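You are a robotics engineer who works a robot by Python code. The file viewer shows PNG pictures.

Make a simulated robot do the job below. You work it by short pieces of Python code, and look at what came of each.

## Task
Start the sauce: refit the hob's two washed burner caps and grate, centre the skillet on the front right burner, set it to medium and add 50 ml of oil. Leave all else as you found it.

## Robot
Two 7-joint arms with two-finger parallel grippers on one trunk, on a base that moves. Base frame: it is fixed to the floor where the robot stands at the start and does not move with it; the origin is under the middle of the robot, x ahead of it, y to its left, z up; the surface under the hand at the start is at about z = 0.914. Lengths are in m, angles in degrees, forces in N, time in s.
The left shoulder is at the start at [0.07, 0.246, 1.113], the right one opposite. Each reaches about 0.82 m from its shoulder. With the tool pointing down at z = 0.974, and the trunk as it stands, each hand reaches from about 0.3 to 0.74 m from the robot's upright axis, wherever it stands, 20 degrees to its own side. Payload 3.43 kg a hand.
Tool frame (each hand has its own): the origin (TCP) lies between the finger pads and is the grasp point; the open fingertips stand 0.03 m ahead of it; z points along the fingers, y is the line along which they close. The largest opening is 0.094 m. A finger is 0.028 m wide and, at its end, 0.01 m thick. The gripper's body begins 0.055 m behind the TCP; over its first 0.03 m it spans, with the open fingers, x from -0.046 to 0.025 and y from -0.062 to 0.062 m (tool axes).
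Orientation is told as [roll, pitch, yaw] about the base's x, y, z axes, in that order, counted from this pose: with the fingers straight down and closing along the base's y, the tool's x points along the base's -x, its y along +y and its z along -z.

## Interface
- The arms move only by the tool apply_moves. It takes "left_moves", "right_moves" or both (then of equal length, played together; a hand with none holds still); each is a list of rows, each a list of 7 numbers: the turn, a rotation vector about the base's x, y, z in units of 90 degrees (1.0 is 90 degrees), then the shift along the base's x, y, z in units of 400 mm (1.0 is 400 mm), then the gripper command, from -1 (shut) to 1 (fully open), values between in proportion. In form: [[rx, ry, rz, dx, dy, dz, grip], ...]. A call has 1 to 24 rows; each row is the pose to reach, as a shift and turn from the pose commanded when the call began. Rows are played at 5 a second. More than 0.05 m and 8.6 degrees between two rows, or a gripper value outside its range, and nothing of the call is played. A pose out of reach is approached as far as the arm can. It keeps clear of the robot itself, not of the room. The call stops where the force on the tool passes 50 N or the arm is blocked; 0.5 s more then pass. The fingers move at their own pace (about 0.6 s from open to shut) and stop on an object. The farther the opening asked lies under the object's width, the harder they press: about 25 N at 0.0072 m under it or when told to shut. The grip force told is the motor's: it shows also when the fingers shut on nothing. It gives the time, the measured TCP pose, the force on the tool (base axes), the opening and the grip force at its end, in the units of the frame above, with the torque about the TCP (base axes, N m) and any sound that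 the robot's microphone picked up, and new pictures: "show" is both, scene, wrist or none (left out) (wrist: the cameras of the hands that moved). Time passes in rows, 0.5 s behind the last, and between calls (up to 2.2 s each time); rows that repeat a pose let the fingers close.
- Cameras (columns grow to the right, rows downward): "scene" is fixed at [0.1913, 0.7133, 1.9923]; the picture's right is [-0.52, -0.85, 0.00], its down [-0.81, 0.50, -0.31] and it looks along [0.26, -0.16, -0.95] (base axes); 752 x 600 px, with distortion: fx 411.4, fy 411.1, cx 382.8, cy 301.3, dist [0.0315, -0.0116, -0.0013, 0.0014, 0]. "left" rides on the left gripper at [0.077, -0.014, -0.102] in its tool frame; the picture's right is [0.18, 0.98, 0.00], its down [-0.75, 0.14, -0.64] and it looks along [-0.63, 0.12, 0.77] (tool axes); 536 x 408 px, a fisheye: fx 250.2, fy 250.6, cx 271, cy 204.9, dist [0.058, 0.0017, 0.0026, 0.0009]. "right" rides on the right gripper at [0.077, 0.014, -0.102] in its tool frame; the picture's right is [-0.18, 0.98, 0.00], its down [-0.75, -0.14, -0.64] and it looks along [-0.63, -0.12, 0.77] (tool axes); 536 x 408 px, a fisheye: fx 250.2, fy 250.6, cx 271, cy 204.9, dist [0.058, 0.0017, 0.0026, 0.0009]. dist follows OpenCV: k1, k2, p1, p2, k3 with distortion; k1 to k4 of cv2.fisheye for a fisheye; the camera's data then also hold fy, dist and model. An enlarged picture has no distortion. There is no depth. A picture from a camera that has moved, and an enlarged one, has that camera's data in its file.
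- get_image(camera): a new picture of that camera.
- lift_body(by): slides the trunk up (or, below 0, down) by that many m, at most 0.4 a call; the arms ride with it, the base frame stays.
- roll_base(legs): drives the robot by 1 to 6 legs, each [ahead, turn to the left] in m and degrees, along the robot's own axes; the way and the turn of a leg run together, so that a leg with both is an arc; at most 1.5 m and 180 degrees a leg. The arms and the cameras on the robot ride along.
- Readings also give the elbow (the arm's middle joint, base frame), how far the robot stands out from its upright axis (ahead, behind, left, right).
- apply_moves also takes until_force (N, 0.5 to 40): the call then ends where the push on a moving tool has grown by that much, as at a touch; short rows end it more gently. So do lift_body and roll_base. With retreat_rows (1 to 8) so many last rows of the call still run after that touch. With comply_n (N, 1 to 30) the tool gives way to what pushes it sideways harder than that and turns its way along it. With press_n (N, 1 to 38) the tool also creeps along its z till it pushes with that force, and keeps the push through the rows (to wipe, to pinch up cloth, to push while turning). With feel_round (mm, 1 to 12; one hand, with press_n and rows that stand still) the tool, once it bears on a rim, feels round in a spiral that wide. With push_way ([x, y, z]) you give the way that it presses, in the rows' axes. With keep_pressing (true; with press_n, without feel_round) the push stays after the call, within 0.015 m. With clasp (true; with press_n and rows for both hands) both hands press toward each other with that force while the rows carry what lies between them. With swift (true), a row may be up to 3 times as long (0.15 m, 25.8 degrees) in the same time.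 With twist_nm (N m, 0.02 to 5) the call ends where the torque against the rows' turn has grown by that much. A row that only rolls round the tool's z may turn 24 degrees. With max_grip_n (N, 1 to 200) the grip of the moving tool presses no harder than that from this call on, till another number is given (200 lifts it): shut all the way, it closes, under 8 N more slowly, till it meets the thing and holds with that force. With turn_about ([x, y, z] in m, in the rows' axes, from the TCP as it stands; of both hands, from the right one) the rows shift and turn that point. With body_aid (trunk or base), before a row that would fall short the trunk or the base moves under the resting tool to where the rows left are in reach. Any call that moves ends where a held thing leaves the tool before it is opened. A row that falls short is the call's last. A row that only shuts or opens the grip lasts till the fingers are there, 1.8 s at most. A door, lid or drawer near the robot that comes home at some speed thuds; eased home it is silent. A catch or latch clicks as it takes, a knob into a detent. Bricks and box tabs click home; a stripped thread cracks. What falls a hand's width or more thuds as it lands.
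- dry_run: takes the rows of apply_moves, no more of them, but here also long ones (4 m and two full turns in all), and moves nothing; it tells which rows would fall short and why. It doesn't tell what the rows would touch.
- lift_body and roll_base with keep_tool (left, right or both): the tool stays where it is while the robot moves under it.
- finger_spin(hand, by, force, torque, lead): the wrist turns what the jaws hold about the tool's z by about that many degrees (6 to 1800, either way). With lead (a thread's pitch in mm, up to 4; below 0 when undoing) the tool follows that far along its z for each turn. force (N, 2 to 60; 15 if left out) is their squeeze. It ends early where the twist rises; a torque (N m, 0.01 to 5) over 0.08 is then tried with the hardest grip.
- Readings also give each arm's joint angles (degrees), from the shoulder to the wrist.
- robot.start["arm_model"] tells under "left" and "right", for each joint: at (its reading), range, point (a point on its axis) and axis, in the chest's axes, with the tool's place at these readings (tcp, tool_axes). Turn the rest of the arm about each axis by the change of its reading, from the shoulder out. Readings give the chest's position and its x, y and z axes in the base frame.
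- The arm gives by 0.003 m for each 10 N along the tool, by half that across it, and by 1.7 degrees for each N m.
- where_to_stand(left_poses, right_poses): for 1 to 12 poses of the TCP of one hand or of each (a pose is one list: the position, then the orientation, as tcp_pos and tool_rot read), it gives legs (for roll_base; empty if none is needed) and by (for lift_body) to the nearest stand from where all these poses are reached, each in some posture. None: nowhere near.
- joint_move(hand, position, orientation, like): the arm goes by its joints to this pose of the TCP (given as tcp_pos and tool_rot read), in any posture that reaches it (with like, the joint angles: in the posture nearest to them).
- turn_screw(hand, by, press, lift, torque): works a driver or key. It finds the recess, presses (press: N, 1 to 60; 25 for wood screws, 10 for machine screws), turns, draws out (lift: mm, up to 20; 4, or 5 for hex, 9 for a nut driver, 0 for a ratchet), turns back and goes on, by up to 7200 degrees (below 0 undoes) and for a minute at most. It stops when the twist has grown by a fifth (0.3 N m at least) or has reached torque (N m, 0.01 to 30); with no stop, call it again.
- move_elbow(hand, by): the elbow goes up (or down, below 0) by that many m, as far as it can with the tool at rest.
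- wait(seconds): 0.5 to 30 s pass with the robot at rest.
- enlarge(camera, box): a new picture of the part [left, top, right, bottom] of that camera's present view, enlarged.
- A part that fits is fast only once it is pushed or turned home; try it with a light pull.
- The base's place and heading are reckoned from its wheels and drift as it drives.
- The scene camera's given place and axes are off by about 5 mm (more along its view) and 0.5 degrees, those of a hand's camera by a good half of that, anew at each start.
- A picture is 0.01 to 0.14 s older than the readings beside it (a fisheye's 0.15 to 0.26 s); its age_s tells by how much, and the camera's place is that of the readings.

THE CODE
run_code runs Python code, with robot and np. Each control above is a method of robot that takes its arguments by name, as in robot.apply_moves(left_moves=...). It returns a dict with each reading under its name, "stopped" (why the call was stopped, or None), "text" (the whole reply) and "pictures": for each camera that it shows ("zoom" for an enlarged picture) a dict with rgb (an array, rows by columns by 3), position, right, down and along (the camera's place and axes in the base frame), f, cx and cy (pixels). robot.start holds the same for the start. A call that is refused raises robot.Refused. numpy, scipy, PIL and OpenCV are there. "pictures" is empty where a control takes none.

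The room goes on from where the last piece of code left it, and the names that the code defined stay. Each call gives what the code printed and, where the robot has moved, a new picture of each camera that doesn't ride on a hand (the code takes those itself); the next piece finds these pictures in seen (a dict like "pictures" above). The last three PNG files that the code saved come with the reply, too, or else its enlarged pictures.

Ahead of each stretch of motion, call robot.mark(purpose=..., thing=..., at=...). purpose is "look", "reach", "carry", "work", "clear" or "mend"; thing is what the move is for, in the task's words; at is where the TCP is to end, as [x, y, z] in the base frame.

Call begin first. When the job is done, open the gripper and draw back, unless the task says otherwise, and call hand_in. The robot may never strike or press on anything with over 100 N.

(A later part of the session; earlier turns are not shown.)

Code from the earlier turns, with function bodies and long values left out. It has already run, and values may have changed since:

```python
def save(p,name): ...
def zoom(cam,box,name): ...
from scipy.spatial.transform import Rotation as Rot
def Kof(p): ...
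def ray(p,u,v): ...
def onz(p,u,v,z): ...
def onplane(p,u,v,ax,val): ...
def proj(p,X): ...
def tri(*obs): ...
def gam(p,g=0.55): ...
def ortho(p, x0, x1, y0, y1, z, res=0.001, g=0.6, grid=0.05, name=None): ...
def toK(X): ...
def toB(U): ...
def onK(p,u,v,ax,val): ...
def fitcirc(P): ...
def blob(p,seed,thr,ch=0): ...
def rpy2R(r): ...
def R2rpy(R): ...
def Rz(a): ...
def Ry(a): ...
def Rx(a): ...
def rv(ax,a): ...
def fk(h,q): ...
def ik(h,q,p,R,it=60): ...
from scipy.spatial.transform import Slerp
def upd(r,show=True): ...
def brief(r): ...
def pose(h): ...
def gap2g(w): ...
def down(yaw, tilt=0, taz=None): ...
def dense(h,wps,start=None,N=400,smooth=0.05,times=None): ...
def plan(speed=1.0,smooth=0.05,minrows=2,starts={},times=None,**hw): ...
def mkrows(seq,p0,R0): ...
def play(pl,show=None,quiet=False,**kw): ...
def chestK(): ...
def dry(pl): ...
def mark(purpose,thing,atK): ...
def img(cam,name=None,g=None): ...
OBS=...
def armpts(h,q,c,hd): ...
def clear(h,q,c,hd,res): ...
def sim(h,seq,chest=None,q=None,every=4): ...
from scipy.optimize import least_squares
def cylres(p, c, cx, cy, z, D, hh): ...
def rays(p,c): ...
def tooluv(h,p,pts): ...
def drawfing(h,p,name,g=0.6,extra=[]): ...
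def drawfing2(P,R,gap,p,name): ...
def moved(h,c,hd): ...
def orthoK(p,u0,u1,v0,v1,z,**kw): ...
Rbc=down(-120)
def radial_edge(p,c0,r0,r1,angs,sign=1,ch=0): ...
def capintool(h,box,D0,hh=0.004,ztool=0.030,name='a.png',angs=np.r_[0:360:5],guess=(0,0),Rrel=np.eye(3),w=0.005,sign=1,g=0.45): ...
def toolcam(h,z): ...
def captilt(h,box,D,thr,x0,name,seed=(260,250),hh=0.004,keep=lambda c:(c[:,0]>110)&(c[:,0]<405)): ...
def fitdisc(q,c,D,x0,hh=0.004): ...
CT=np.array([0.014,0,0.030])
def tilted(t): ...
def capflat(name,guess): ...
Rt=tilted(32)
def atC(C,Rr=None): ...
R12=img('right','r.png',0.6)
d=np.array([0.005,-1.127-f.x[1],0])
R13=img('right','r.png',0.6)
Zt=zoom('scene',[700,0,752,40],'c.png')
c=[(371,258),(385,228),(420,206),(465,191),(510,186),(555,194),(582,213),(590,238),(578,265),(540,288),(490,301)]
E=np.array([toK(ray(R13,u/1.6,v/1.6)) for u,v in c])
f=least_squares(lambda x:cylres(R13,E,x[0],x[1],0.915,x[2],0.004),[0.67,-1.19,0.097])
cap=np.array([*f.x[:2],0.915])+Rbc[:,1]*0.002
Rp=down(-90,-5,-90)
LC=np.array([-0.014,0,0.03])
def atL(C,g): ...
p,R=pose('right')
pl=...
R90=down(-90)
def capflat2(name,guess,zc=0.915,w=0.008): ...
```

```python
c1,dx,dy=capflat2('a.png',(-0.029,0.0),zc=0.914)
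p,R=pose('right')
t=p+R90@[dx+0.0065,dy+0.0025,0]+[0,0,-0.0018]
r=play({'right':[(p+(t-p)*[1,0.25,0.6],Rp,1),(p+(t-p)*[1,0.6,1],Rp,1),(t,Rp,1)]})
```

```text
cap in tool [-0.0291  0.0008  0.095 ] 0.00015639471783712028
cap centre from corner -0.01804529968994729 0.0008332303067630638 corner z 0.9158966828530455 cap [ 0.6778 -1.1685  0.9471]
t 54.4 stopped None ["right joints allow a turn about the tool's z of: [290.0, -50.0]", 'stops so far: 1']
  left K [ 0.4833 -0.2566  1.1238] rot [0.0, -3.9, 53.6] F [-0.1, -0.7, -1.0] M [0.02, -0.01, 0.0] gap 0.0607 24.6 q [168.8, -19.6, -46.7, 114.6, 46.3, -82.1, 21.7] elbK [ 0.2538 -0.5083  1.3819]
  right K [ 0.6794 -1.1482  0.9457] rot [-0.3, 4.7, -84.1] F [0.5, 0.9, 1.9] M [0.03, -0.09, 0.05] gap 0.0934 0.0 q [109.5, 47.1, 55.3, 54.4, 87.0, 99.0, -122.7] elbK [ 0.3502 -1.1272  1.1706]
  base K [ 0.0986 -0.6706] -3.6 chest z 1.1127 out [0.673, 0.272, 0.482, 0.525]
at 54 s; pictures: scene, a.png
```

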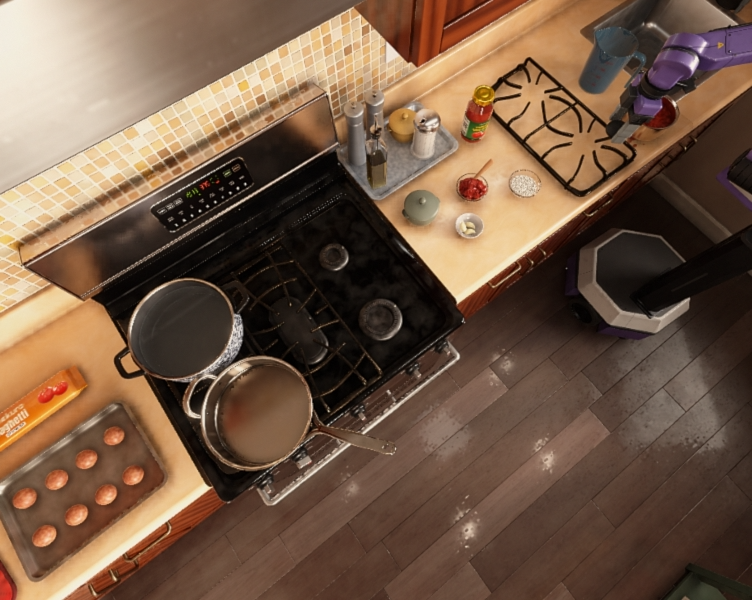

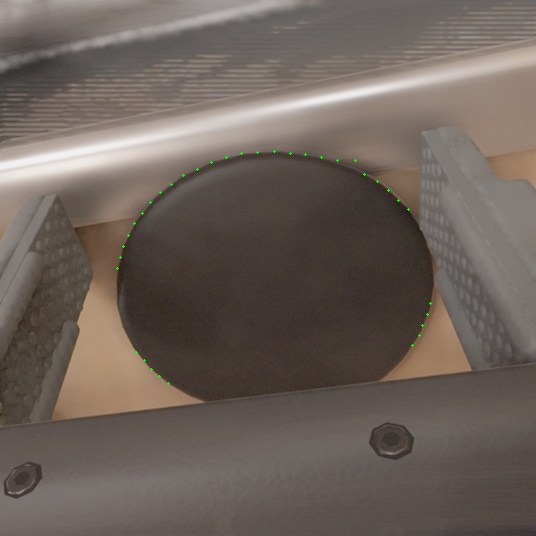

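```python
c2,dx,dy=capflat2('a.png',(-0.023,-0.002),zc=0.914)
```

```text
cap in tool [-0.0247 -0.0024  0.0973] 0.00013649160861290907
cap centre from corner -0.013245082702576322 -0.002360985168410317 corner z 0.9146541491243994 cap [ 0.677  -1.1729  0.9457]
at 54 s; pictures: a.png
```

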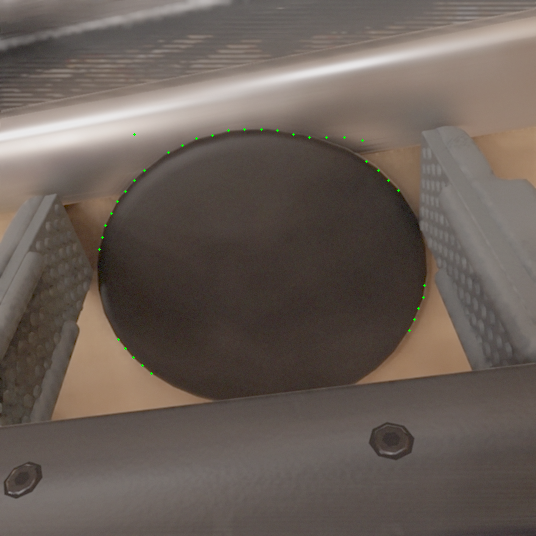

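```python
p,R=pose('right')
t=p+R90@[-0.003,0.0005,0]+[0,0,0.0003]; G=gap2g(0.085)
r=play({'right':[(t,Rp,1),(t,Rp,1),(t,Rp,G)]})
c3,dx,dy=capflat2('a.png',(-0.024,-0.002),zc=0.914,w=0.004)
if r['right_finger_gap']>0.088:
    p,R=pose('right'); D=-1.128-c3[1]; print(D)
    mark('work','large burner cap',p+[0,D,0.004])
    r=play({'right':[(p+[0,D*s,h],Rp,G) for s,h in[(0,0.004),(0.03,0.008),(0.2,0.009),(0.45,0.009),(0.7,0.009),(0.9,0.007),(1,0.005)]]})
    c4,dx,dy=capflat2('b.png',(-0.024,-0.002),zc=0.918,w=0.005)
    Zt=zoom('scene',[700,0,752,40],'c.png'); save(gam(Zt,0.5),'c.png')
```

```text
t 55.5 stopped None ["right joints allow a turn about the tool's z of: [290.0, -40.0]", 'stops so far: 1']
  left K [ 0.4832 -0.2566  1.1237] rot [0.0, -3.9, 53.6] F [-0.1, 0.1, -1.0] M [-0.01, 0.01, -0.01] gap 0.0607 25.1 q [168.8, -19.6, -46.7, 114.6, 46.3, -82.1, 21.7] elbK [ 0.2538 -0.5083  1.3819]
  right K [ 0.6789 -1.1534  0.9457] rot [0.1, 5.3, -84.1] F [0.8, 1.4, 2.9] M [0.07, 0.04, -0.02] gap 0.0926 19.9 q [109.2, 47.3, 55.5, 53.5, 87.4, 99.0, -123.6] elbK [ 0.3481 -1.129   1.1681]
  base K [ 0.0986 -0.6706] -3.6 chest z 1.1127 out [0.673, 0.272, 0.482, 0.528]
cap in tool [-0.0197 -0.0019  0.0961] 0.0003232390537250135
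cap centre from corner -0.008532316184500437 -0.0019391797462133978 corner z 0.9145351163274622 cap [ 0.6769 -1.1731  0.9457]
0.045079732757939306
t 57.3 stopped None ["right joints allow a turn about the tool's z of: [290.0, -50.0]", 'stops so far: 1']
  left K [ 0.4839 -0.2572  1.1238] rot [0.0, -3.9, 53.6] F [0.0, 0.1, -0.6] M [0.01, 0.01, -0.02] gap 0.0607 24.6 q [168.8, -19.6, -46.7, 114.6, 46.3, -82.1, 21.7] elbK [ 0.2538 -0.5083  1.3819]
  right K [ 0.6803 -1.1086  0.9495] rot [-0.4, 4.8, -84.2] F [-0.1, -0.3, -2.4] M [0.03, 0.01, 0.01] gap 0.0926 20.2 q [111.2, 46.8, 56.1, 61.0, 86.4, 98.1, -115.6] elbK [ 0.3485 -1.1245  1.1762]
  base K [ 0.0986 -0.6706] -3.6 chest z 1.1126 out [0.672, 0.272, 0.482, 0.516]
cap in tool [-0.0197 -0.0032  0.0968] 0.00017185652174351446
cap centre from corner -0.008221302419356273 -0.0032204872360025675 corner z 0.9184344529307041 cap [ 0.6771 -1.1282  0.9495]
at 57 s; pictures: scene, a.png, b.png, c.png
```

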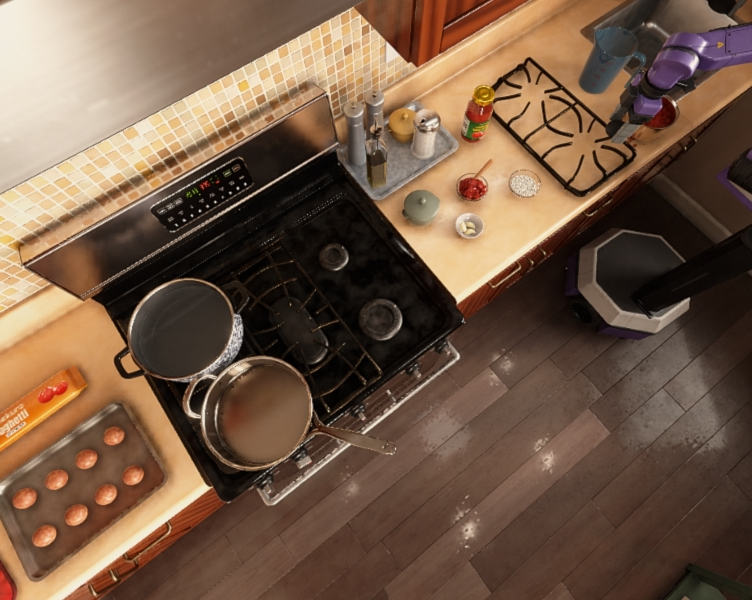

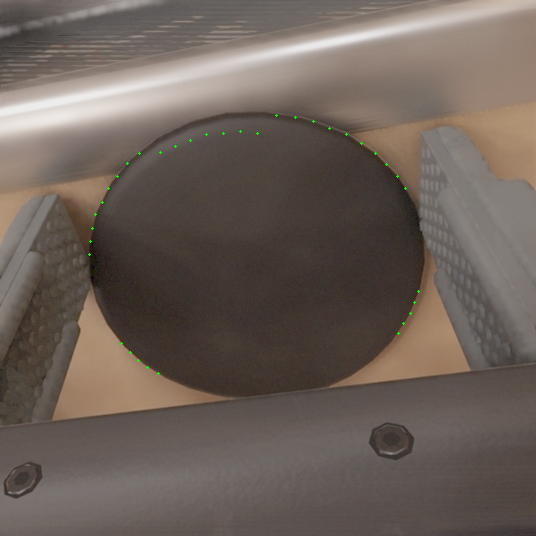

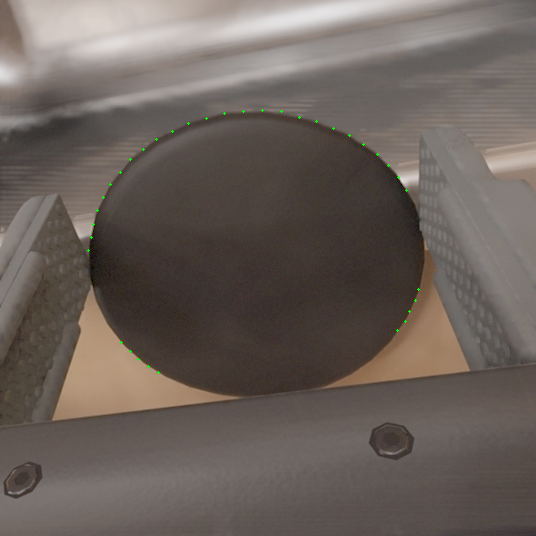

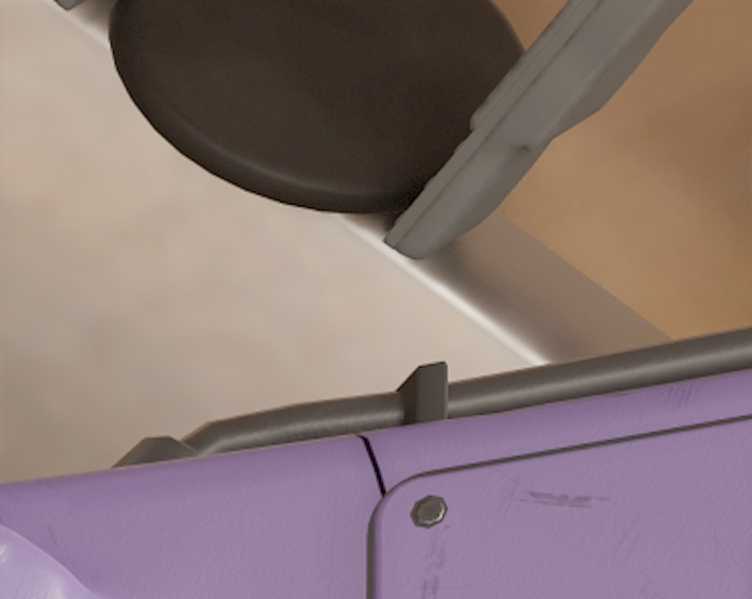

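```python
p,R=pose('right')
mark('carry','large burner cap',p+[0,-0.008,0.02])
r=play({'right':[(p+[0,-0.008*s,0.02*s],Rp,-1) for s in(0.15,0.4,0.65,0.88,1)]})
p,R=pose('right')
c5,dx,dy=capflat2('a.png',(-0.020,-0.003),zc=p[2]-0.0315,w=0.004)
```

```text
t 58.8 stopped None ["right joints allow a turn about the tool's z of: [290.0, -50.0]", 'stops so far: 1']
  left K [ 0.4839 -0.2572  1.1238] rot [0.0, -3.9, 53.6] F [-0.1, 0.2, -0.5] M [0.0, 0.0, 0.0] gap 0.0607 24.9 q [168.8, -19.6, -46.7, 114.6, 46.3, -82.1, 21.7] elbK [ 0.2538 -0.5083  1.3819]
  right K [ 0.6808 -1.1168  0.9703] rot [0.4, 5.0, -83.6] F [-0.8, 0.0, -1.5] M [0.04, -0.02, 0.02] gap 0.0924 24.4 q [113.2, 46.9, 55.8, 59.8, 86.2, 100.2, -118.3] elbK [ 0.3436 -1.1263  1.1865]
  base K [ 0.0986 -0.6706] -3.6 chest z 1.1126 out [0.672, 0.272, 0.482, 0.516]
cap in tool [-0.0173 -0.003   0.0926] 0.0013085642317467207
cap centre from corner -0.005991028395986189 -0.0030301055872881287 corner z 0.9391947069556428 cap [ 0.6778 -1.1341  0.9703]
at 59 s; pictures: scene, a.png
```

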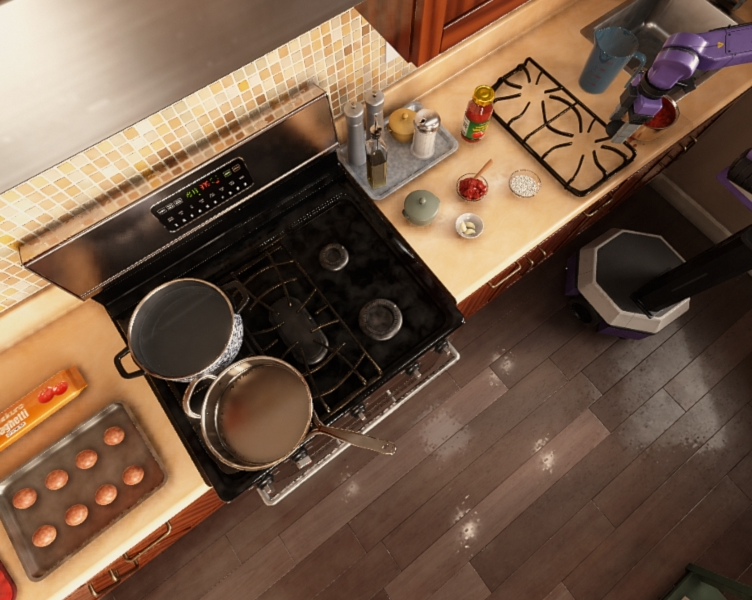

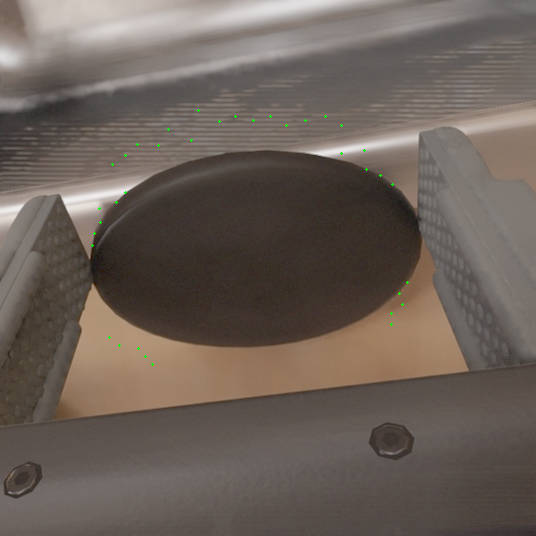

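```python
p,R=pose('right')
t=np.array([0.680,-1.1075,0.9488])
mark('mend','large burner cap',t)
r=play({'right':[(p+(t-p)*s,Rp,-1) for s in(0.3,0.65,0.9,1)]+[(t,Rp,1)]})
c5,dx,dy=capflat2('a.png',(-0.020,-0.003),zc=0.917,w=0.005)
def side(az,pitch,cam):
    # fingers toward azimuth az, pitched down, closing in the upright plane; cam=+1: camera on the left side
    z=Rz(az)@Ry(pitch)@[1,0,0]; x=cam*(Rz(az)@[0,1,0]); return np.stack([x,np.cross(z,x),z],1)
OBS['counter']=[(0.39,1.05),(-0.68,2),(0,0.914)]; OBS['sinkfront']=[(0.39,0.515),(-1.3,-0.68),(0,0.917)]; OBS['sinkback']=[(0.87,1.05),(-1.3,-0.68),(0,0.917)]
OBS['tap']=[(0.71,0.76),(-0.92,-0.87),(1.135,1.26)]; OBS['tap2']=[(0.71,0.98),(-0.92,-0.87),(1.2,1.26)]
p,R=pose('right')
for cam in(1,-1):
  for az,pt in((-90,10),(-75,10)):
    Rs=side(az,pt,cam); T=np.array([0.679,-1.127,0.921])-Rs[:,2]*(0.0485+0.030-0.02)
    pl=plan(right=[(p+[0,0.03,0.005],Rp),(T-Rs[:,2]*0.04+[0,0,0.0],Rs,gap2g(0.04)),(T,)])
    print(cam,az,pt); sim('right',pl['right']); dry(pl)
```

```text
t 60.0 stopped None ["right joints allow a turn about the tool's z of: [290.0, -50.0]", 'stops so far: 1']
  left K [ 0.4836 -0.257   1.1237] rot [0.0, -3.9, 53.6] F [0.4, 0.7, -0.8] M [-0.01, 0.01, 0.0] gap 0.0607 25.0 q [168.8, -19.6, -46.7, 114.6, 46.3, -82.1, 21.7] elbK [ 0.2538 -0.5083  1.3819]
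  right K [ 0.6809 -1.1068  0.947 ] rot [-0.4, 5.0, -84.1] F [-0.3, 0.4, -0.1] M [0.03, 0.02, 0.02] gap 0.0943 0.2 q [111.0, 46.8, 56.2, 61.3, 86.6, 97.7, -115.1] elbK [ 0.349  -1.1251  1.1746]
  base K [ 0.0986 -0.6706] -3.6 chest z 1.1127 out [0.672, 0.272, 0.482, 0.515]
cap in tool [-0.0187 -0.0025  0.0948] 0.00035459800363125266
cap centre from corner -0.007354836254161997 -0.002470304590222357 corner z 0.9158947069556427 cap [ 0.6785 -1.1255  0.947 ]
1 -90 10
0 [ 0.681 -1.089  0.95 ] [ 112.   47.   57.   66.   85.   95. -108.] err 0.000 elb [ 0.34 -1.13  1.18] {}
4 [ 0.68  -1.064  0.948] [119.  49.  52.  88.  63.  85. -61.] err 0.000 elb [ 0.33 -1.13  1.2 ] {}
8 [ 0.68  -1.052  0.945] [120.  39.  45.  94.  41.  95. -25.] err 0.000 elb [ 0.36 -1.1   1.21] {}
12 [ 0.679 -1.039  0.941] [115.  20.  37.  85.  31. 115.  -5.] err 0.000 elb [ 0.41 -1.02  1.21] {}
16 [ 0.679 -1.069  0.931] [106.  11.  28.  69.  28. 127.   1.] err 0.000 elb [ 0.43 -0.98  1.17] {}
17 rows: every row is in reach
1 -75 10
0 [ 0.68  -1.088  0.95 ] [ 112.   47.   57.   67.   85.   95. -108.] err 0.000 elb [ 0.34 -1.13  1.18] {}
4 [ 0.672 -1.063  0.948] [120.  53.  52.  94.  59.  82. -57.] err 0.000 elb [ 0.31 -1.15  1.19] {}
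8 [ 0.664 -1.05   0.943] [121.  43.  44. 104.  28.  95. -17.] err 0.000 elb [ 0.34 -1.11  1.21] {}
12 [ 0.656 -1.038  0.939] [115.  23.  35.  95.  16. 121.   4.] err 0.000 elb [ 0.4  -1.03  1.21] {}
14 [ 0.664 -1.071  0.931] [112.  21.  31.  89.  13. 123.   7.] err 0.000 elb [ 0.41 -1.03  1.19] {}
15 rows: every row is in reach
-1 -90 10
0 [ 0.681 -1.089  0.95 ] [ 112.   44.   56.   62.   86.   99. -115.] err 0.000 elb [ 0.35 -1.12  1.18] {}
4 [ 0.68  -1.064  0.948] [ 112.   27.   44.   54.   77.  113. -136.] err 0.000 elb [ 0.4  -1.05  1.19] {'tap': (0.038, 'hand')}
5 [ 0.68  -1.061  0.947] [ 111.   23.   41.   52.   75.  116. -142.] err 0.000 elb [ 0.41 -1.03  1.19] {'tap': (0.019, 'fore')}
6 [ 0.68  -1.058  0.946] [ 111.   19.   38.   51.   73.  118. -147.] err 0.000 elb [ 0.42 -1.01  1.19] {'tap': (0.004, 'fore'), 'tap2': (0.046, 'fore')}
7 [ 0.68  -1.055  0.945] [ 110.   16.   34.   51.   71.  120. -152.] err 0.000 elb [ 0.42 -1.    1.19] {'tap': (-0.007, 'fore'), 'tap2': (0.046, 'fore')}
8 [ 0.68  -1.052  0.945] [ 110.   13.   31.   51.   69.  121. -156.] err 0.000 elb [ 0.42 -0.98  1.19] {'tap': (-0.01, 'fore'), 'tap2': (0.048, 'fore')}
9 [ 0.68  -1.049  0.944] [ 110.   10.   29.   52.   67.  121. -160.] err 0.000 elb [ 0.43 -0.97  1.19] {'tap': (-0.002, 'fore')}
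10 [ 0.68  -1.045  0.943] [ 110.    7.   26.   53.   64.  121. -163.] err 0.000 elb [ 0.43 -0.96  1.18] {'tap': (0.01, 'fore')}
11 [ 0.68  -1.042  0.942] [ 110.    5.   23.   55.   62.  121. -165.] err 0.000 elb [ 0.43 -0.95  1.18] {'tap': (0.022, 'fore')}
12 [ 0.679 -1.039  0.941] [ 110.    3.   21.   58.   60.  120. -168.] err 0.000 elb [ 0.43 -0.94  1.18] {'tap': (0.036, 'fore')}
16 [ 0.679 -1.069  0.931] [ 110.    1.   14.   69.   51.  113. -169.] err 0.000 elb [ 0.43 -0.94  1.19] {}
17 rows: every row is in reach
-1 -75 10
0 [ 0.68  -1.089  0.949] [ 112.   45.   56.   63.   86.   99. -115.] err 0.000 elb [ 0.35 -1.12  1.18] {}
4 [ 0.674 -1.066  0.948] [ 114.   31.   45.   62.   76.  109. -132.] err 0.000 elb [ 0.39 -1.07  1.2 ] {'tap': (0.036, 'hand')}
5 [ 0.672 -1.063  0.948] [ 115.   28.   42.   62.   73.  111. -136.] err 0.000 elb [ 0.39 -1.05  1.2 ] {'tap': (0.017, 'hand')}
6 [ 0.671 -1.06   0.947] [ 115.   25.   39.   63.   71.  112. -140.] err 0.000 elb [ 0.4  -1.04  1.21] {'tap': (0.002, 'hand'), 'tap2': (0.049, 'fore')}
7 [ 0.669 -1.058  0.946] [ 116.   22.   37.   65.   69.  112. -143.] err 0.000 elb [ 0.4  -1.03  1.21] {'tap': (-0.007, 'fore'), 'tap2': (0.047, 'fore')}
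8 [ 0.667 -1.055  0.945] [ 116.   20.   34.   67.   66.  113. -146.] err 0.000 elb [ 0.41 -1.02  1.21] {'tap': (-0.004, 'fore')}
9 [ 0.666 -1.052  0.944] [ 117.   17.   32.   69.   64.  113. -148.] err 0.000 elb [ 0.41 -1.01  1.22] {'tap': (0.007, 'fore')}
10 [ 0.664 -1.05   0.943] [ 117.   15.   29.   71.   61.  112. -150.] err 0.000 elb [ 0.41 -1.    1.22] {'tap': (0.02, 'fore')}
12 [ 0.661 -1.044  0.942] [ 118.   10.   25.   77.   56.  111. -153.] err 0.000 elb [ 0.41 -0.97  1.22] {}
16 [ 0.659 -1.053  0.935] [ 119.    4.   16.   89.   44.  105. -156.] err 0.000 elb [ 0.42 -0.95  1.23] {'sinkfront': (0.022, 'cam')}
17 [ 0.664 -1.071  0.931] [ 119.    5.   14.   89.   42.  103. -156.] err 0.000 elb [ 0.42 -0.96  1.23] {'sinkfront': (0.021, 'cam')}
18 rows: every row is in reach
at 60 s; pictures: scene, a.png
```

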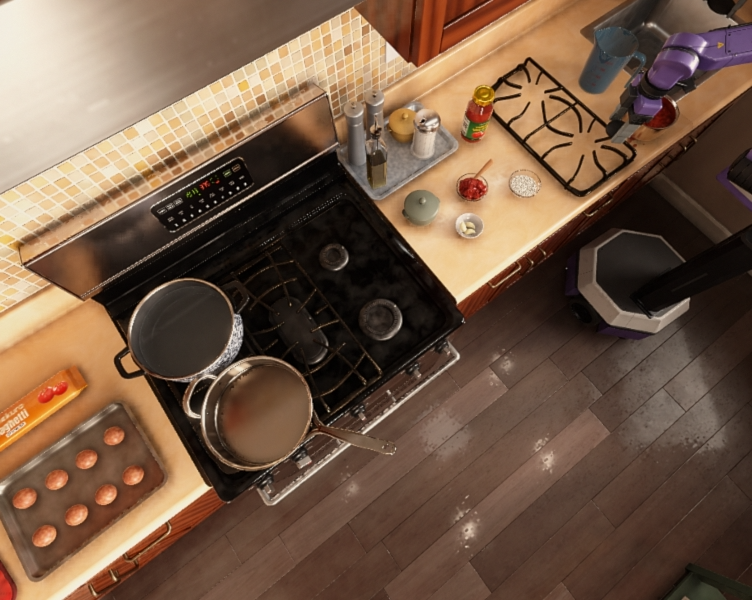

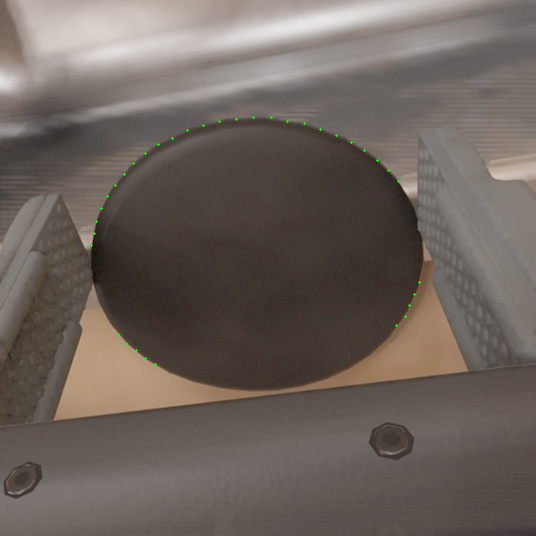

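```python
Rs=side(-86,3,1); capO=np.array([0.680,-1.128,0.9215])
T=capO-Rs[:,2]*(0.0485+0.030+0.012)
p,R=pose('right')
pl=plan(right=[(p+[0,0.028,0.003],Rp),(T+[-0.005,0.004,0.012],Slerp([0,1],Rot.from_matrix([Rp,Rs]))(0.6).as_matrix(),gap2g(0.035)),(T,Rs)],smooth=0.02)
pl['right']=[(p+[0,0.005,0.001],Rp,1)]+pl['right']
sim('right',pl['right']); dry(pl)
mark('reach','large burner cap',T+Rs[:,2]*0.03)
r=play(pl)
R14=img('right','r.png',0.6)
Zt=zoom('scene',[680,0,752,55],'c.png'); save(gam(Zt,0.5),'c.png')
Z14r=zoom('right',[215,30,325,190],'b.png'); drawfing('right',Z14r,'b.png',0.45)
```

```text
0 [ 0.681 -1.102  0.948] [ 111.   46.   56.   62.   87.   97. -115.] err 0.000 elb [ 0.35 -1.13  1.18] {}
4 [ 0.677 -1.065  0.946] [117.  51.  54.  85.  70.  84. -74.] err 0.000 elb [ 0.32 -1.14  1.19] {}
8 [ 0.672 -1.045  0.941] [120.  44.  46.  99.  41.  90. -31.] err 0.000 elb [ 0.34 -1.12  1.21] {}
12 [ 0.67  -1.035  0.935] [117.  26.  38.  94.  25. 110.  -7.] err 0.000 elb [ 0.39 -1.04  1.21] {}
16 [ 0.673 -1.038  0.927] [107.   8.  27.  74.  22. 131.   1.] err 0.000 elb [ 0.43 -0.96  1.17] {}
17 [ 0.674 -1.038  0.926] [105.   6.  26.  71.  22. 133.   1.] err 0.000 elb [ 0.44 -0.95  1.16] {}
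18 rows: every row is in reach
t 64.0 stopped None ["right joints allow a turn about the tool's z of: [200.0, -190.0]", 'stops so far: 1']
  left K [ 0.4836 -0.2569  1.1237] rot [0.0, -3.9, 53.6] F [-0.2, -0.2, -0.1] M [-0.01, -0.01, -0.02] gap 0.0607 25.0 q [168.8, -19.6, -46.7, 114.6, 46.3, -82.1, 21.7] elbK [ 0.2538 -0.5083  1.3819]
  right K [ 0.6712 -1.0381  0.927 ] rot [87.3, 0.2, -170.2] F [-0.1, -0.8, -0.4] M [-0.01, -0.03, 0.03] gap 0.0363 0.1 q [105.4, 5.6, 25.3, 71.2, 22.5, 133.0, 1.4] elbK [ 0.4354 -0.9506  1.1642]
  base K [ 0.0986 -0.6706] -3.6 chest z 1.1126 out [0.686, 0.272, 0.482, 0.366]
at 64 s; pictures: scene, r.png, c.png, b.png
```

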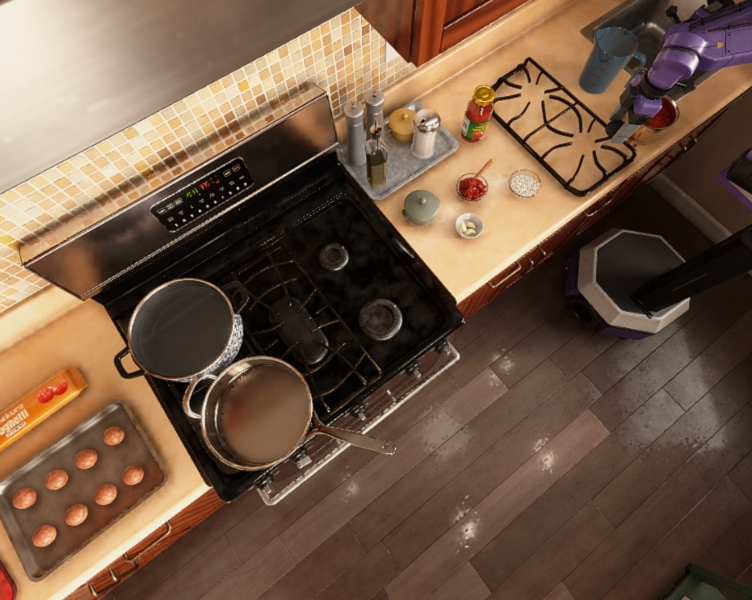

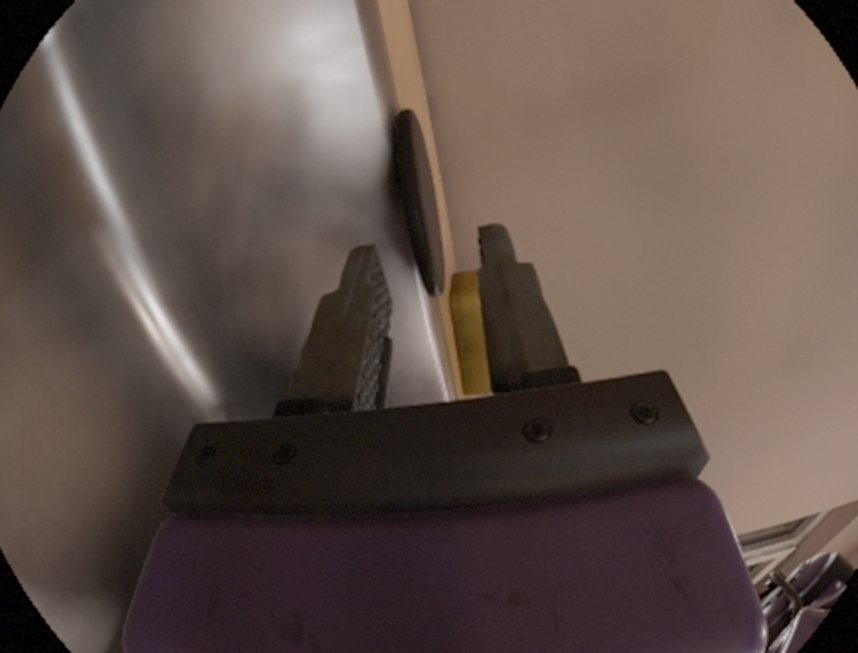

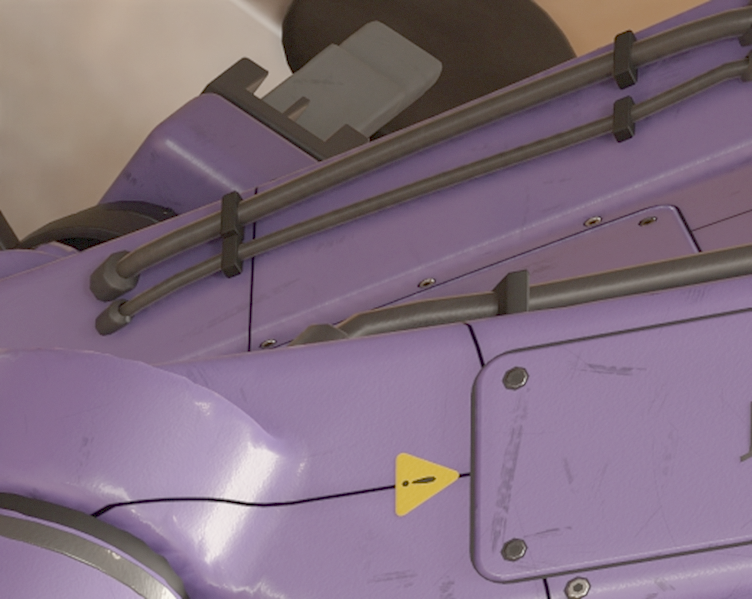

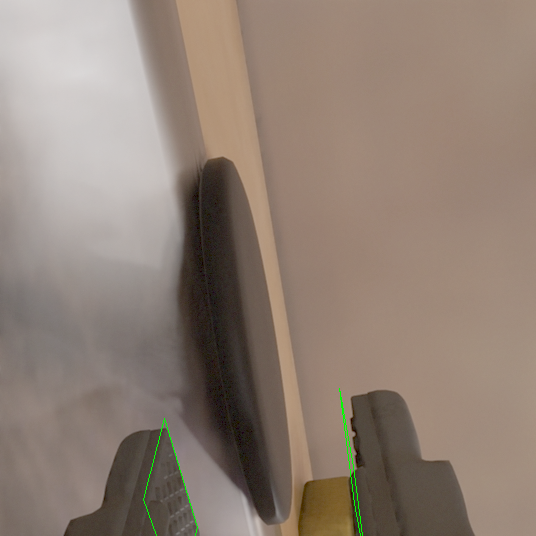

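```python
q=toolcam('right',Z14r); p,R=pose('right')
for uv in[(213,380),(245,372)]:
    d=toK(ray(Z14r,*uv)); o=toK(Z14r['position']); w=o[:2]-capO[:2]; a=d[:2]@d[:2]; b=w@d[:2]; s=(-b-np.sqrt(b*b-a*(w@w-0.0485**2)))/a; print(o+s*d, R.T@(o+s*d-p))
d1,d2=ray(Z14r,215,157),ray(Z14r,275,524); half=np.arccos(d1@d2)/2; m=(d1+d2)/np.linalg.norm(d1+d2); cc=toK(Z14r['position']+m*0.0485/np.sin(half)); print('centre',cc,R.T@(cc-p))
```

```text
[ 0.6884 -1.0802  0.9165] [ 0.0144 -0.0085  0.0436]
[ 0.689  -1.0803  0.9238] [ 0.015  -0.0012  0.0434]
centre [ 0.6769 -1.1288  0.9176] [-0.0003 -0.0051  0.0912]
at 64 s; pictures: none, as the robot has not moved
```

```python
p,R=pose('right')
t=p+Rs@[0.001,-0.0025,0.032]
mark('reach','large burner cap',t)
r=play({'right':[(p+(t-p)*s,Rs,gap2g(w)) for s,w in[(0.35,0.032),(0.7,0.026),(0.92,0.022),(1,0.018)]]+[(t,Rs,-1)]})
R15=img('right','r.png',0.6)
Z15r=zoom('right',[215,60,325,240],'b.png'); drawfing('right',Z15r,'b.png',0.45)
```

```text
t 65.7 stopped None ["right joints allow a turn about the tool's z of: [210.0, -190.0]", 'stops so far: 1']
  left K [ 0.4836 -0.257   1.1238] rot [0.0, -3.9, 53.6] F [-0.6, 0.2, -1.5] M [0.02, -0.01, -0.02] gap 0.0607 24.7 q [168.8, -19.6, -46.7, 114.6, 46.3, -82.1, 21.7] elbK [ 0.2538 -0.5083  1.3819]
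  right K [ 0.6773 -1.069   0.9229] rot [87.1, -0.3, -169.8] F [0.8, 0.1, 0.3] M [-0.03, -0.01, -0.02] gap 0.0066 24.5 q [104.9, 9.6, 25.1, 71.1, 21.3, 129.1, 2.8] elbK [ 0.4305 -0.9694  1.162 ]
  base K [ 0.0986 -0.6706] -3.6 chest z 1.1126 out [0.691, 0.272, 0.482, 0.396]
at 66 s; pictures: scene, r.png, b.png
```

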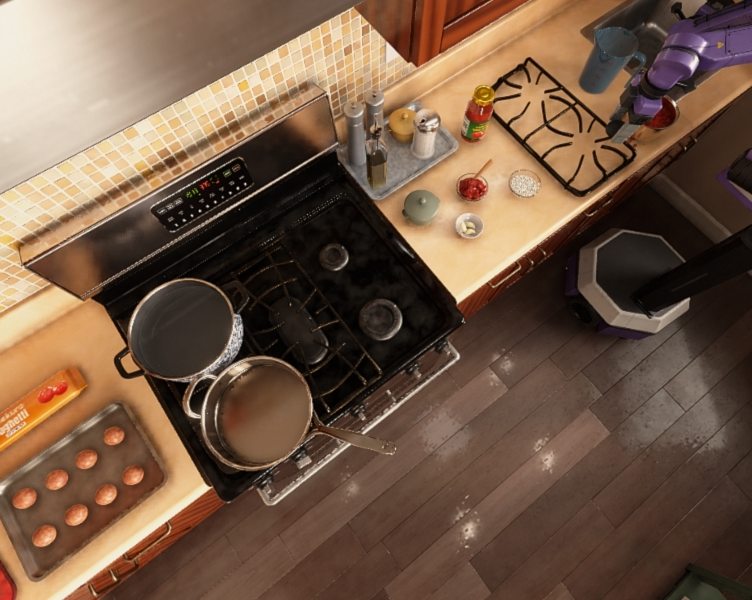

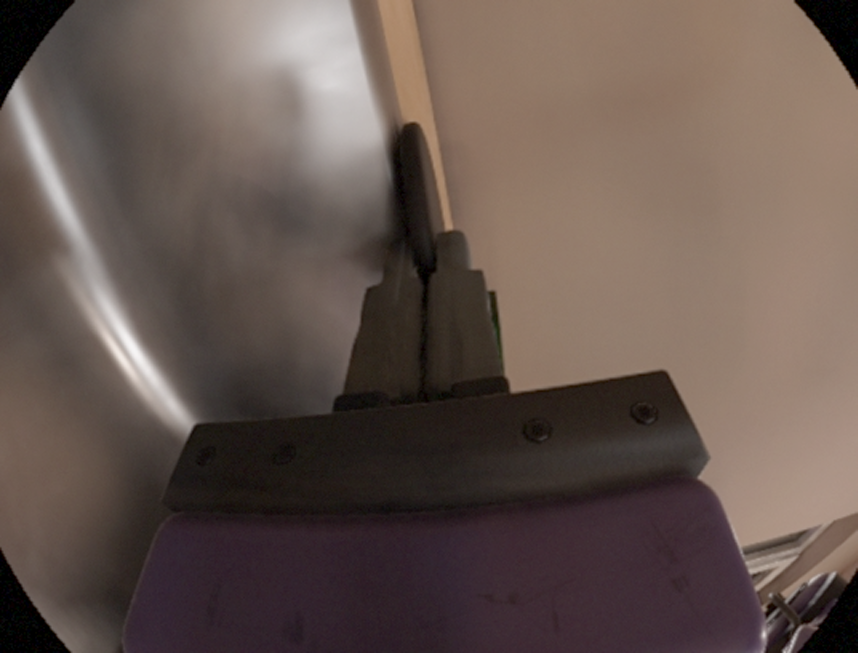

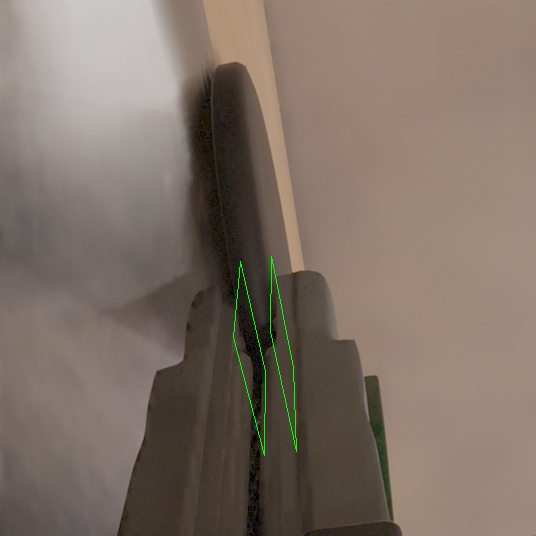

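```python
p,R=pose('right'); c0,hd0=chestK()
def rob(a,b,z,c=None,hd=None):
    if c is None: c,hd=chestK()
    o=Rz(hd)@[a,b,0]+c; o[2]=z; return o
carR=rob(0.49,-0.175,1.16); RcarR=side(hd0-60,18,1)
pl=plan(right=[(p+[-0.005,0.008,0.045],side(-86,5,1)),([0.60,-1.02,1.04],side(-80,12,1)),(carR,RcarR)],smooth=0.08,speed=0.9)
qc=sim('right',pl['right'],every=2); dry(pl)
FB=np.array([0.512,0.508,0.905])
for hd,ph in[(75,20),(60,30),(50,40),(40,45)]:
    c=np.array([0.08,0.05,1.113]); st=(rob(0.49,-0.175,1.16,c,hd),side(hd-60,18,1)); Rr=side(ph,20,1)
    print('---',hd,ph); pp=plan(starts={'right':st},right=[(FB-Rr[:,2]*0.075,Rr)]); sim('right',pp['right'],chest=(c,hd),q=qc,every=20)
```

```text
0 [ 0.674 -1.066  0.939] [108.  10.  26.  74.  22. 130.   2.] err 0.000 elb [ 0.43 -0.97  1.18] {}
2 [ 0.641 -1.043  0.999] [122.  14.  28.  91.  24. 132.   1.] err 0.000 elb [ 0.4  -0.99  1.24] {}
4 [ 0.599 -1.003  1.052] [136.  16.  33. 107.  27. 134.  -1.] err 0.000 elb [ 0.36 -1.    1.3 ] {'tap': (0.047, 'cam')}
6 [ 0.587 -0.943  1.103] [143.  14.  40. 110.  31. 135.  -6.] err 0.000 elb [ 0.34 -0.98  1.33] {}
8 [ 0.577 -0.887  1.15 ] [148.  12.  48. 109.  35. 136. -12.] err 0.000 elb [ 0.32 -0.97  1.35] {}
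9 [ 0.575 -0.875  1.16 ] [149.  11.  50. 108.  36. 136. -14.] err 0.000 elb [ 0.31 -0.96  1.35] {}
10 rows: every row is in reach
--- 75 20
0 [0.381 0.478 1.143] [147.  12.  49. 110.  35. 135. -11.] err 0.000 elb [0.42 0.21 1.34] {}
4 [0.43  0.483 0.983] [127.  17.  41. 116.  22. 127.   9.] err 0.000 elb [0.46 0.27 1.27] {'counter': (0.007, 'finger'), 'stove': (0.036, 'finger')}
5 [0.44  0.483 0.948] [122.  17.  39. 115.  19. 125.  13.] err 0.000 elb [0.47 0.28 1.24] {'counter': (-0.015, 'finger'), 'stove': (0.001, 'finger')}
6 [0.446 0.484 0.931] [120.  17.  38. 114.  17. 124.  15.] err 0.000 elb [0.47 0.28 1.23] {'stove': (-0.015, 'finger'), 'counter': (-0.015, 'finger')}
--- 60 30
0 [0.475 0.393 1.143] [147.  11.  51. 110.  35. 134. -11.] err 0.000 elb [0.44 0.12 1.34] {}
4 [0.457 0.453 0.983] [123.   9.  48. 111.  18. 118.   7.] err 0.000 elb [0.48 0.19 1.26] {'counter': (0.007, 'finger'), 'stove': (0.036, 'finger')}
5 [0.453 0.466 0.948] [118.   8.  47. 110.  14. 114.  10.] err 0.000 elb [0.48 0.21 1.23] {'counter': (-0.015, 'finger'), 'stove': (0.001, 'finger')}
6 [0.451 0.473 0.931] [116.   8.  46. 108.  12. 112.  12.] err 0.000 elb [0.48 0.21 1.22] {'counter': (-0.015, 'finger'), 'stove': (-0.015, 'finger')}
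--- 50 40
0 [0.524 0.322 1.145] [147.  11.  51. 110.  35. 134. -12.] err 0.000 elb [0.45 0.06 1.34] {}
5 [0.472 0.434 0.975] [120.   6.  52. 111.  12. 108.   7.] err 0.000 elb [0.49 0.14 1.24] {'counter': (-0.001, 'finger'), 'stove': (0.028, 'finger')}
6 [0.463 0.453 0.945] [115.   5.  50. 109.   8. 102.  10.] err 0.000 elb [0.49 0.15 1.22] {'counter': (-0.015, 'finger'), 'stove': (-0.002, 'finger')}
7 [0.458 0.463 0.931] [113.   5.  50. 107.   5.  99.  11.] err 0.000 elb [0.49 0.15 1.21] {'counter': (-0.015, 'finger'), 'stove': (-0.015, 'finger')}
--- 40 45
0 [0.563 0.242 1.149] [147.  11.  51. 109.  35. 134. -12.] err 0.000 elb [ 0.44 -0.01  1.35] {}
6 [0.49  0.398 0.991] [120.   2.  56. 108.  13. 105.   5.] err 0.000 elb [0.48 0.08 1.24] {'counter': (0.015, 'finger'), 'stove': (0.044, 'finger')}
7 [0.478 0.425 0.964] [115.   1.  55. 106.   9.  98.   6.] err 0.000 elb [0.49 0.09 1.22] {'counter': (-0.012, 'finger'), 'stove': (0.017, 'finger')}
8 [0.467 0.447 0.942] [111.   0.  55. 103.   5.  92.   8.] err 0.000 elb [0.49 0.1  1.2 ] {'counter': (-0.015, 'finger'), 'stove': (-0.005, 'finger')}
9 [0.462 0.458 0.931] [109.  -0.  54. 101.   3.  88.   9.] err 0.000 elb [0.49 0.11 1.19] {'counter': (-0.015, 'finger'), 'stove': (-0.015, 'finger')}
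at 66 s; pictures: scene
```

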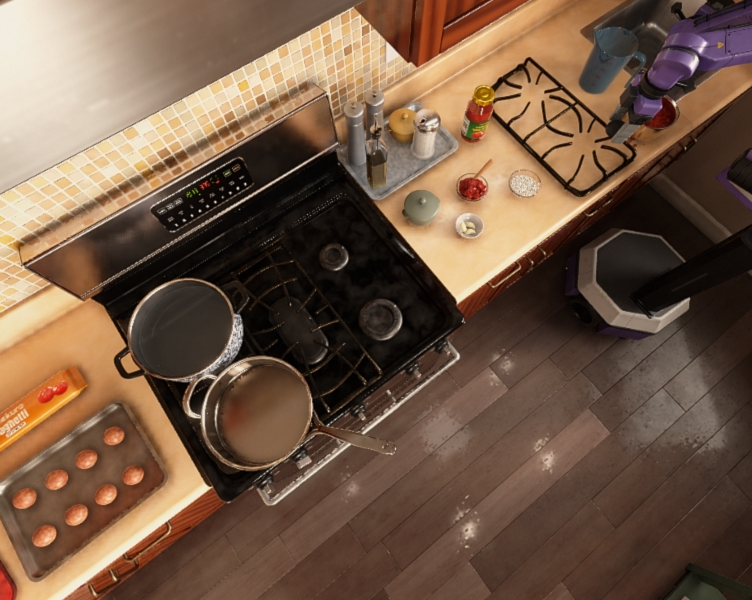

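```python
mark('carry','large burner cap',FB-side(30,20,1)[:,2]*0.075)
r=play(pl)
R16=img('right','r.png',0.6)
Z16r=zoom('right',[215,60,325,240],'b.png'); save(gam(Z16r,0.45),'b.png')
```

```text
t 68.2 stopped None ["right joints allow a turn about the tool's z of: [210.0, -170.0]", 'stops so far: 1']
  left K [ 0.4838 -0.2571  1.1237] rot [0.0, -3.9, 53.6] F [0.0, -0.4, -0.5] M [-0.01, 0.04, 0.01] gap 0.0607 24.5 q [168.8, -19.6, -46.7, 114.5, 46.3, -82.2, 21.8] elbK [ 0.2473 -0.5096  1.3857]
  right K [ 0.5729 -0.8761  1.161 ] rot [71.6, 0.2, -147.7] F [-0.3, -0.2, -1.6] M [0.1, 0.05, -0.04] gap 0.0066 25.6 q [149.3, 11.8, 50.2, 109.0, 35.9, 136.6, -14.1] elbK [ 0.3103 -0.9651  1.3509]
  base K [ 0.0986 -0.6706] -3.6 chest z 1.1123 out [0.527, 0.272, 0.482, 0.35]
at 68 s; pictures: scene, r.png, b.png
```

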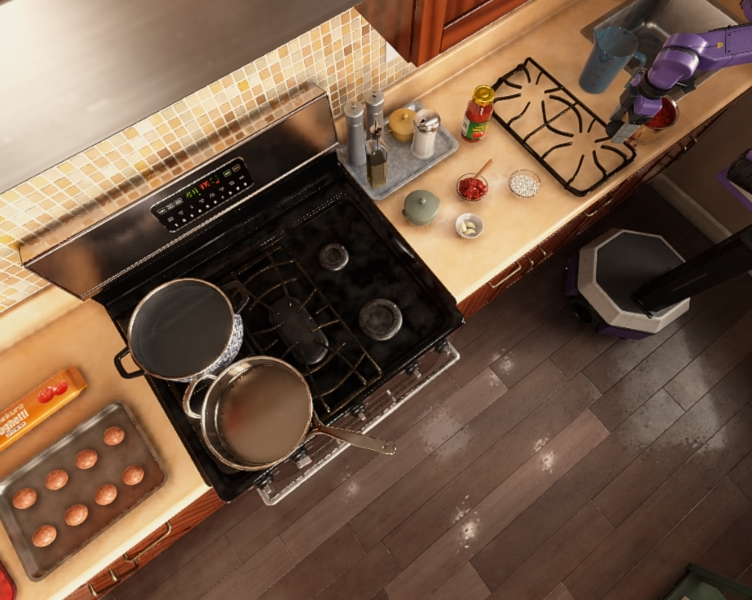

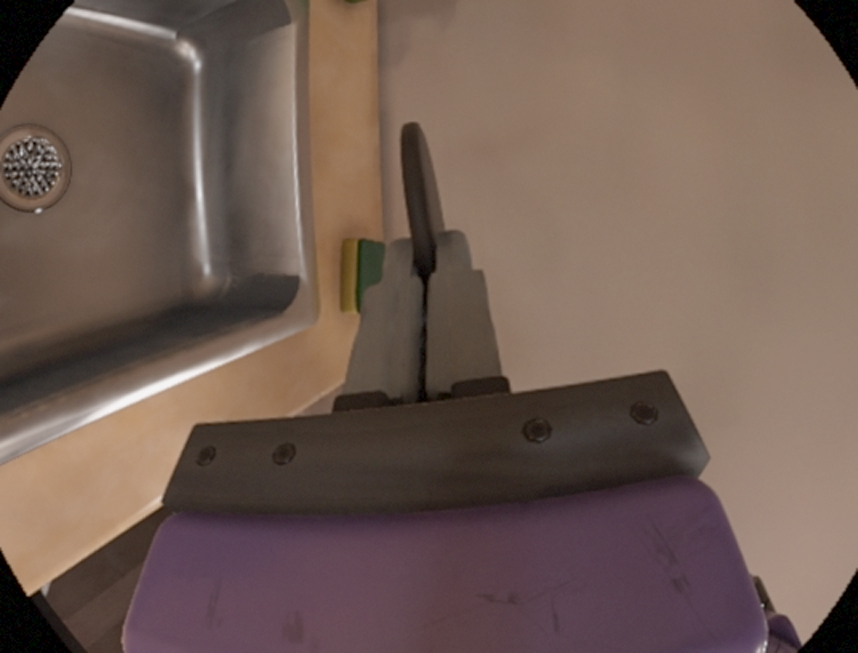

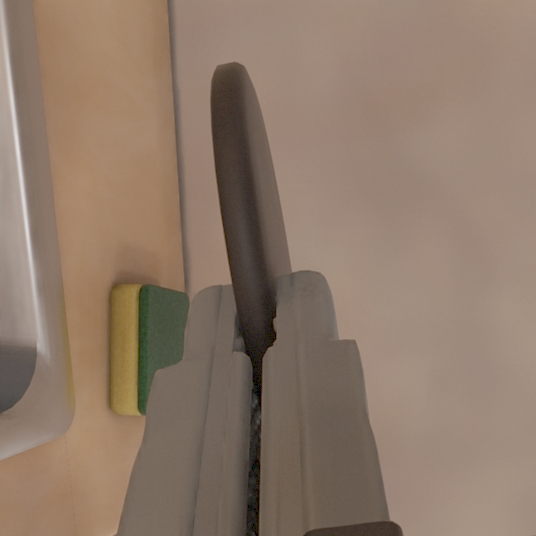

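```python
r=upd(robot.roll_base(legs=[[0,99],[0.53,0],[0.2,-36]]))
R17=img('right','r.png',0.6)
Z17=zoom('scene',[300,200,480,345],'b.png'); drawfing('right',Z17,'b.png',0.55)
```

```text
t 77.8 stopped None ['stops so far: 1']
  left K [-0.1063  0.5715  1.1242] rot [-0.1, -3.9, 116.7] F [-0.5, 0.3, -1.5] M [0.01, -0.01, -0.01] gap 0.0607 25.0 q [168.8, -19.5, -46.6, 114.5, 46.2, -82.1, 21.8] elbK [0.0112 0.2521 1.3831]
  right K [0.487  0.3717 1.1614] rot [71.9, 0.2, -84.9] F [-0.1, 0.3, -1.4] M [0.03, 0.07, -0.01] gap 0.0066 25.1 q [149.4, 11.5, 50.1, 109.0, 35.9, 136.5, -14.0] elbK [0.4496 0.1026 1.3523]
  base K [0.0888 0.0385] 59.5 chest z 1.1116 out [0.527, 0.272, 0.482, 0.349]
at 78 s; pictures: scene, r.png, b.png
```

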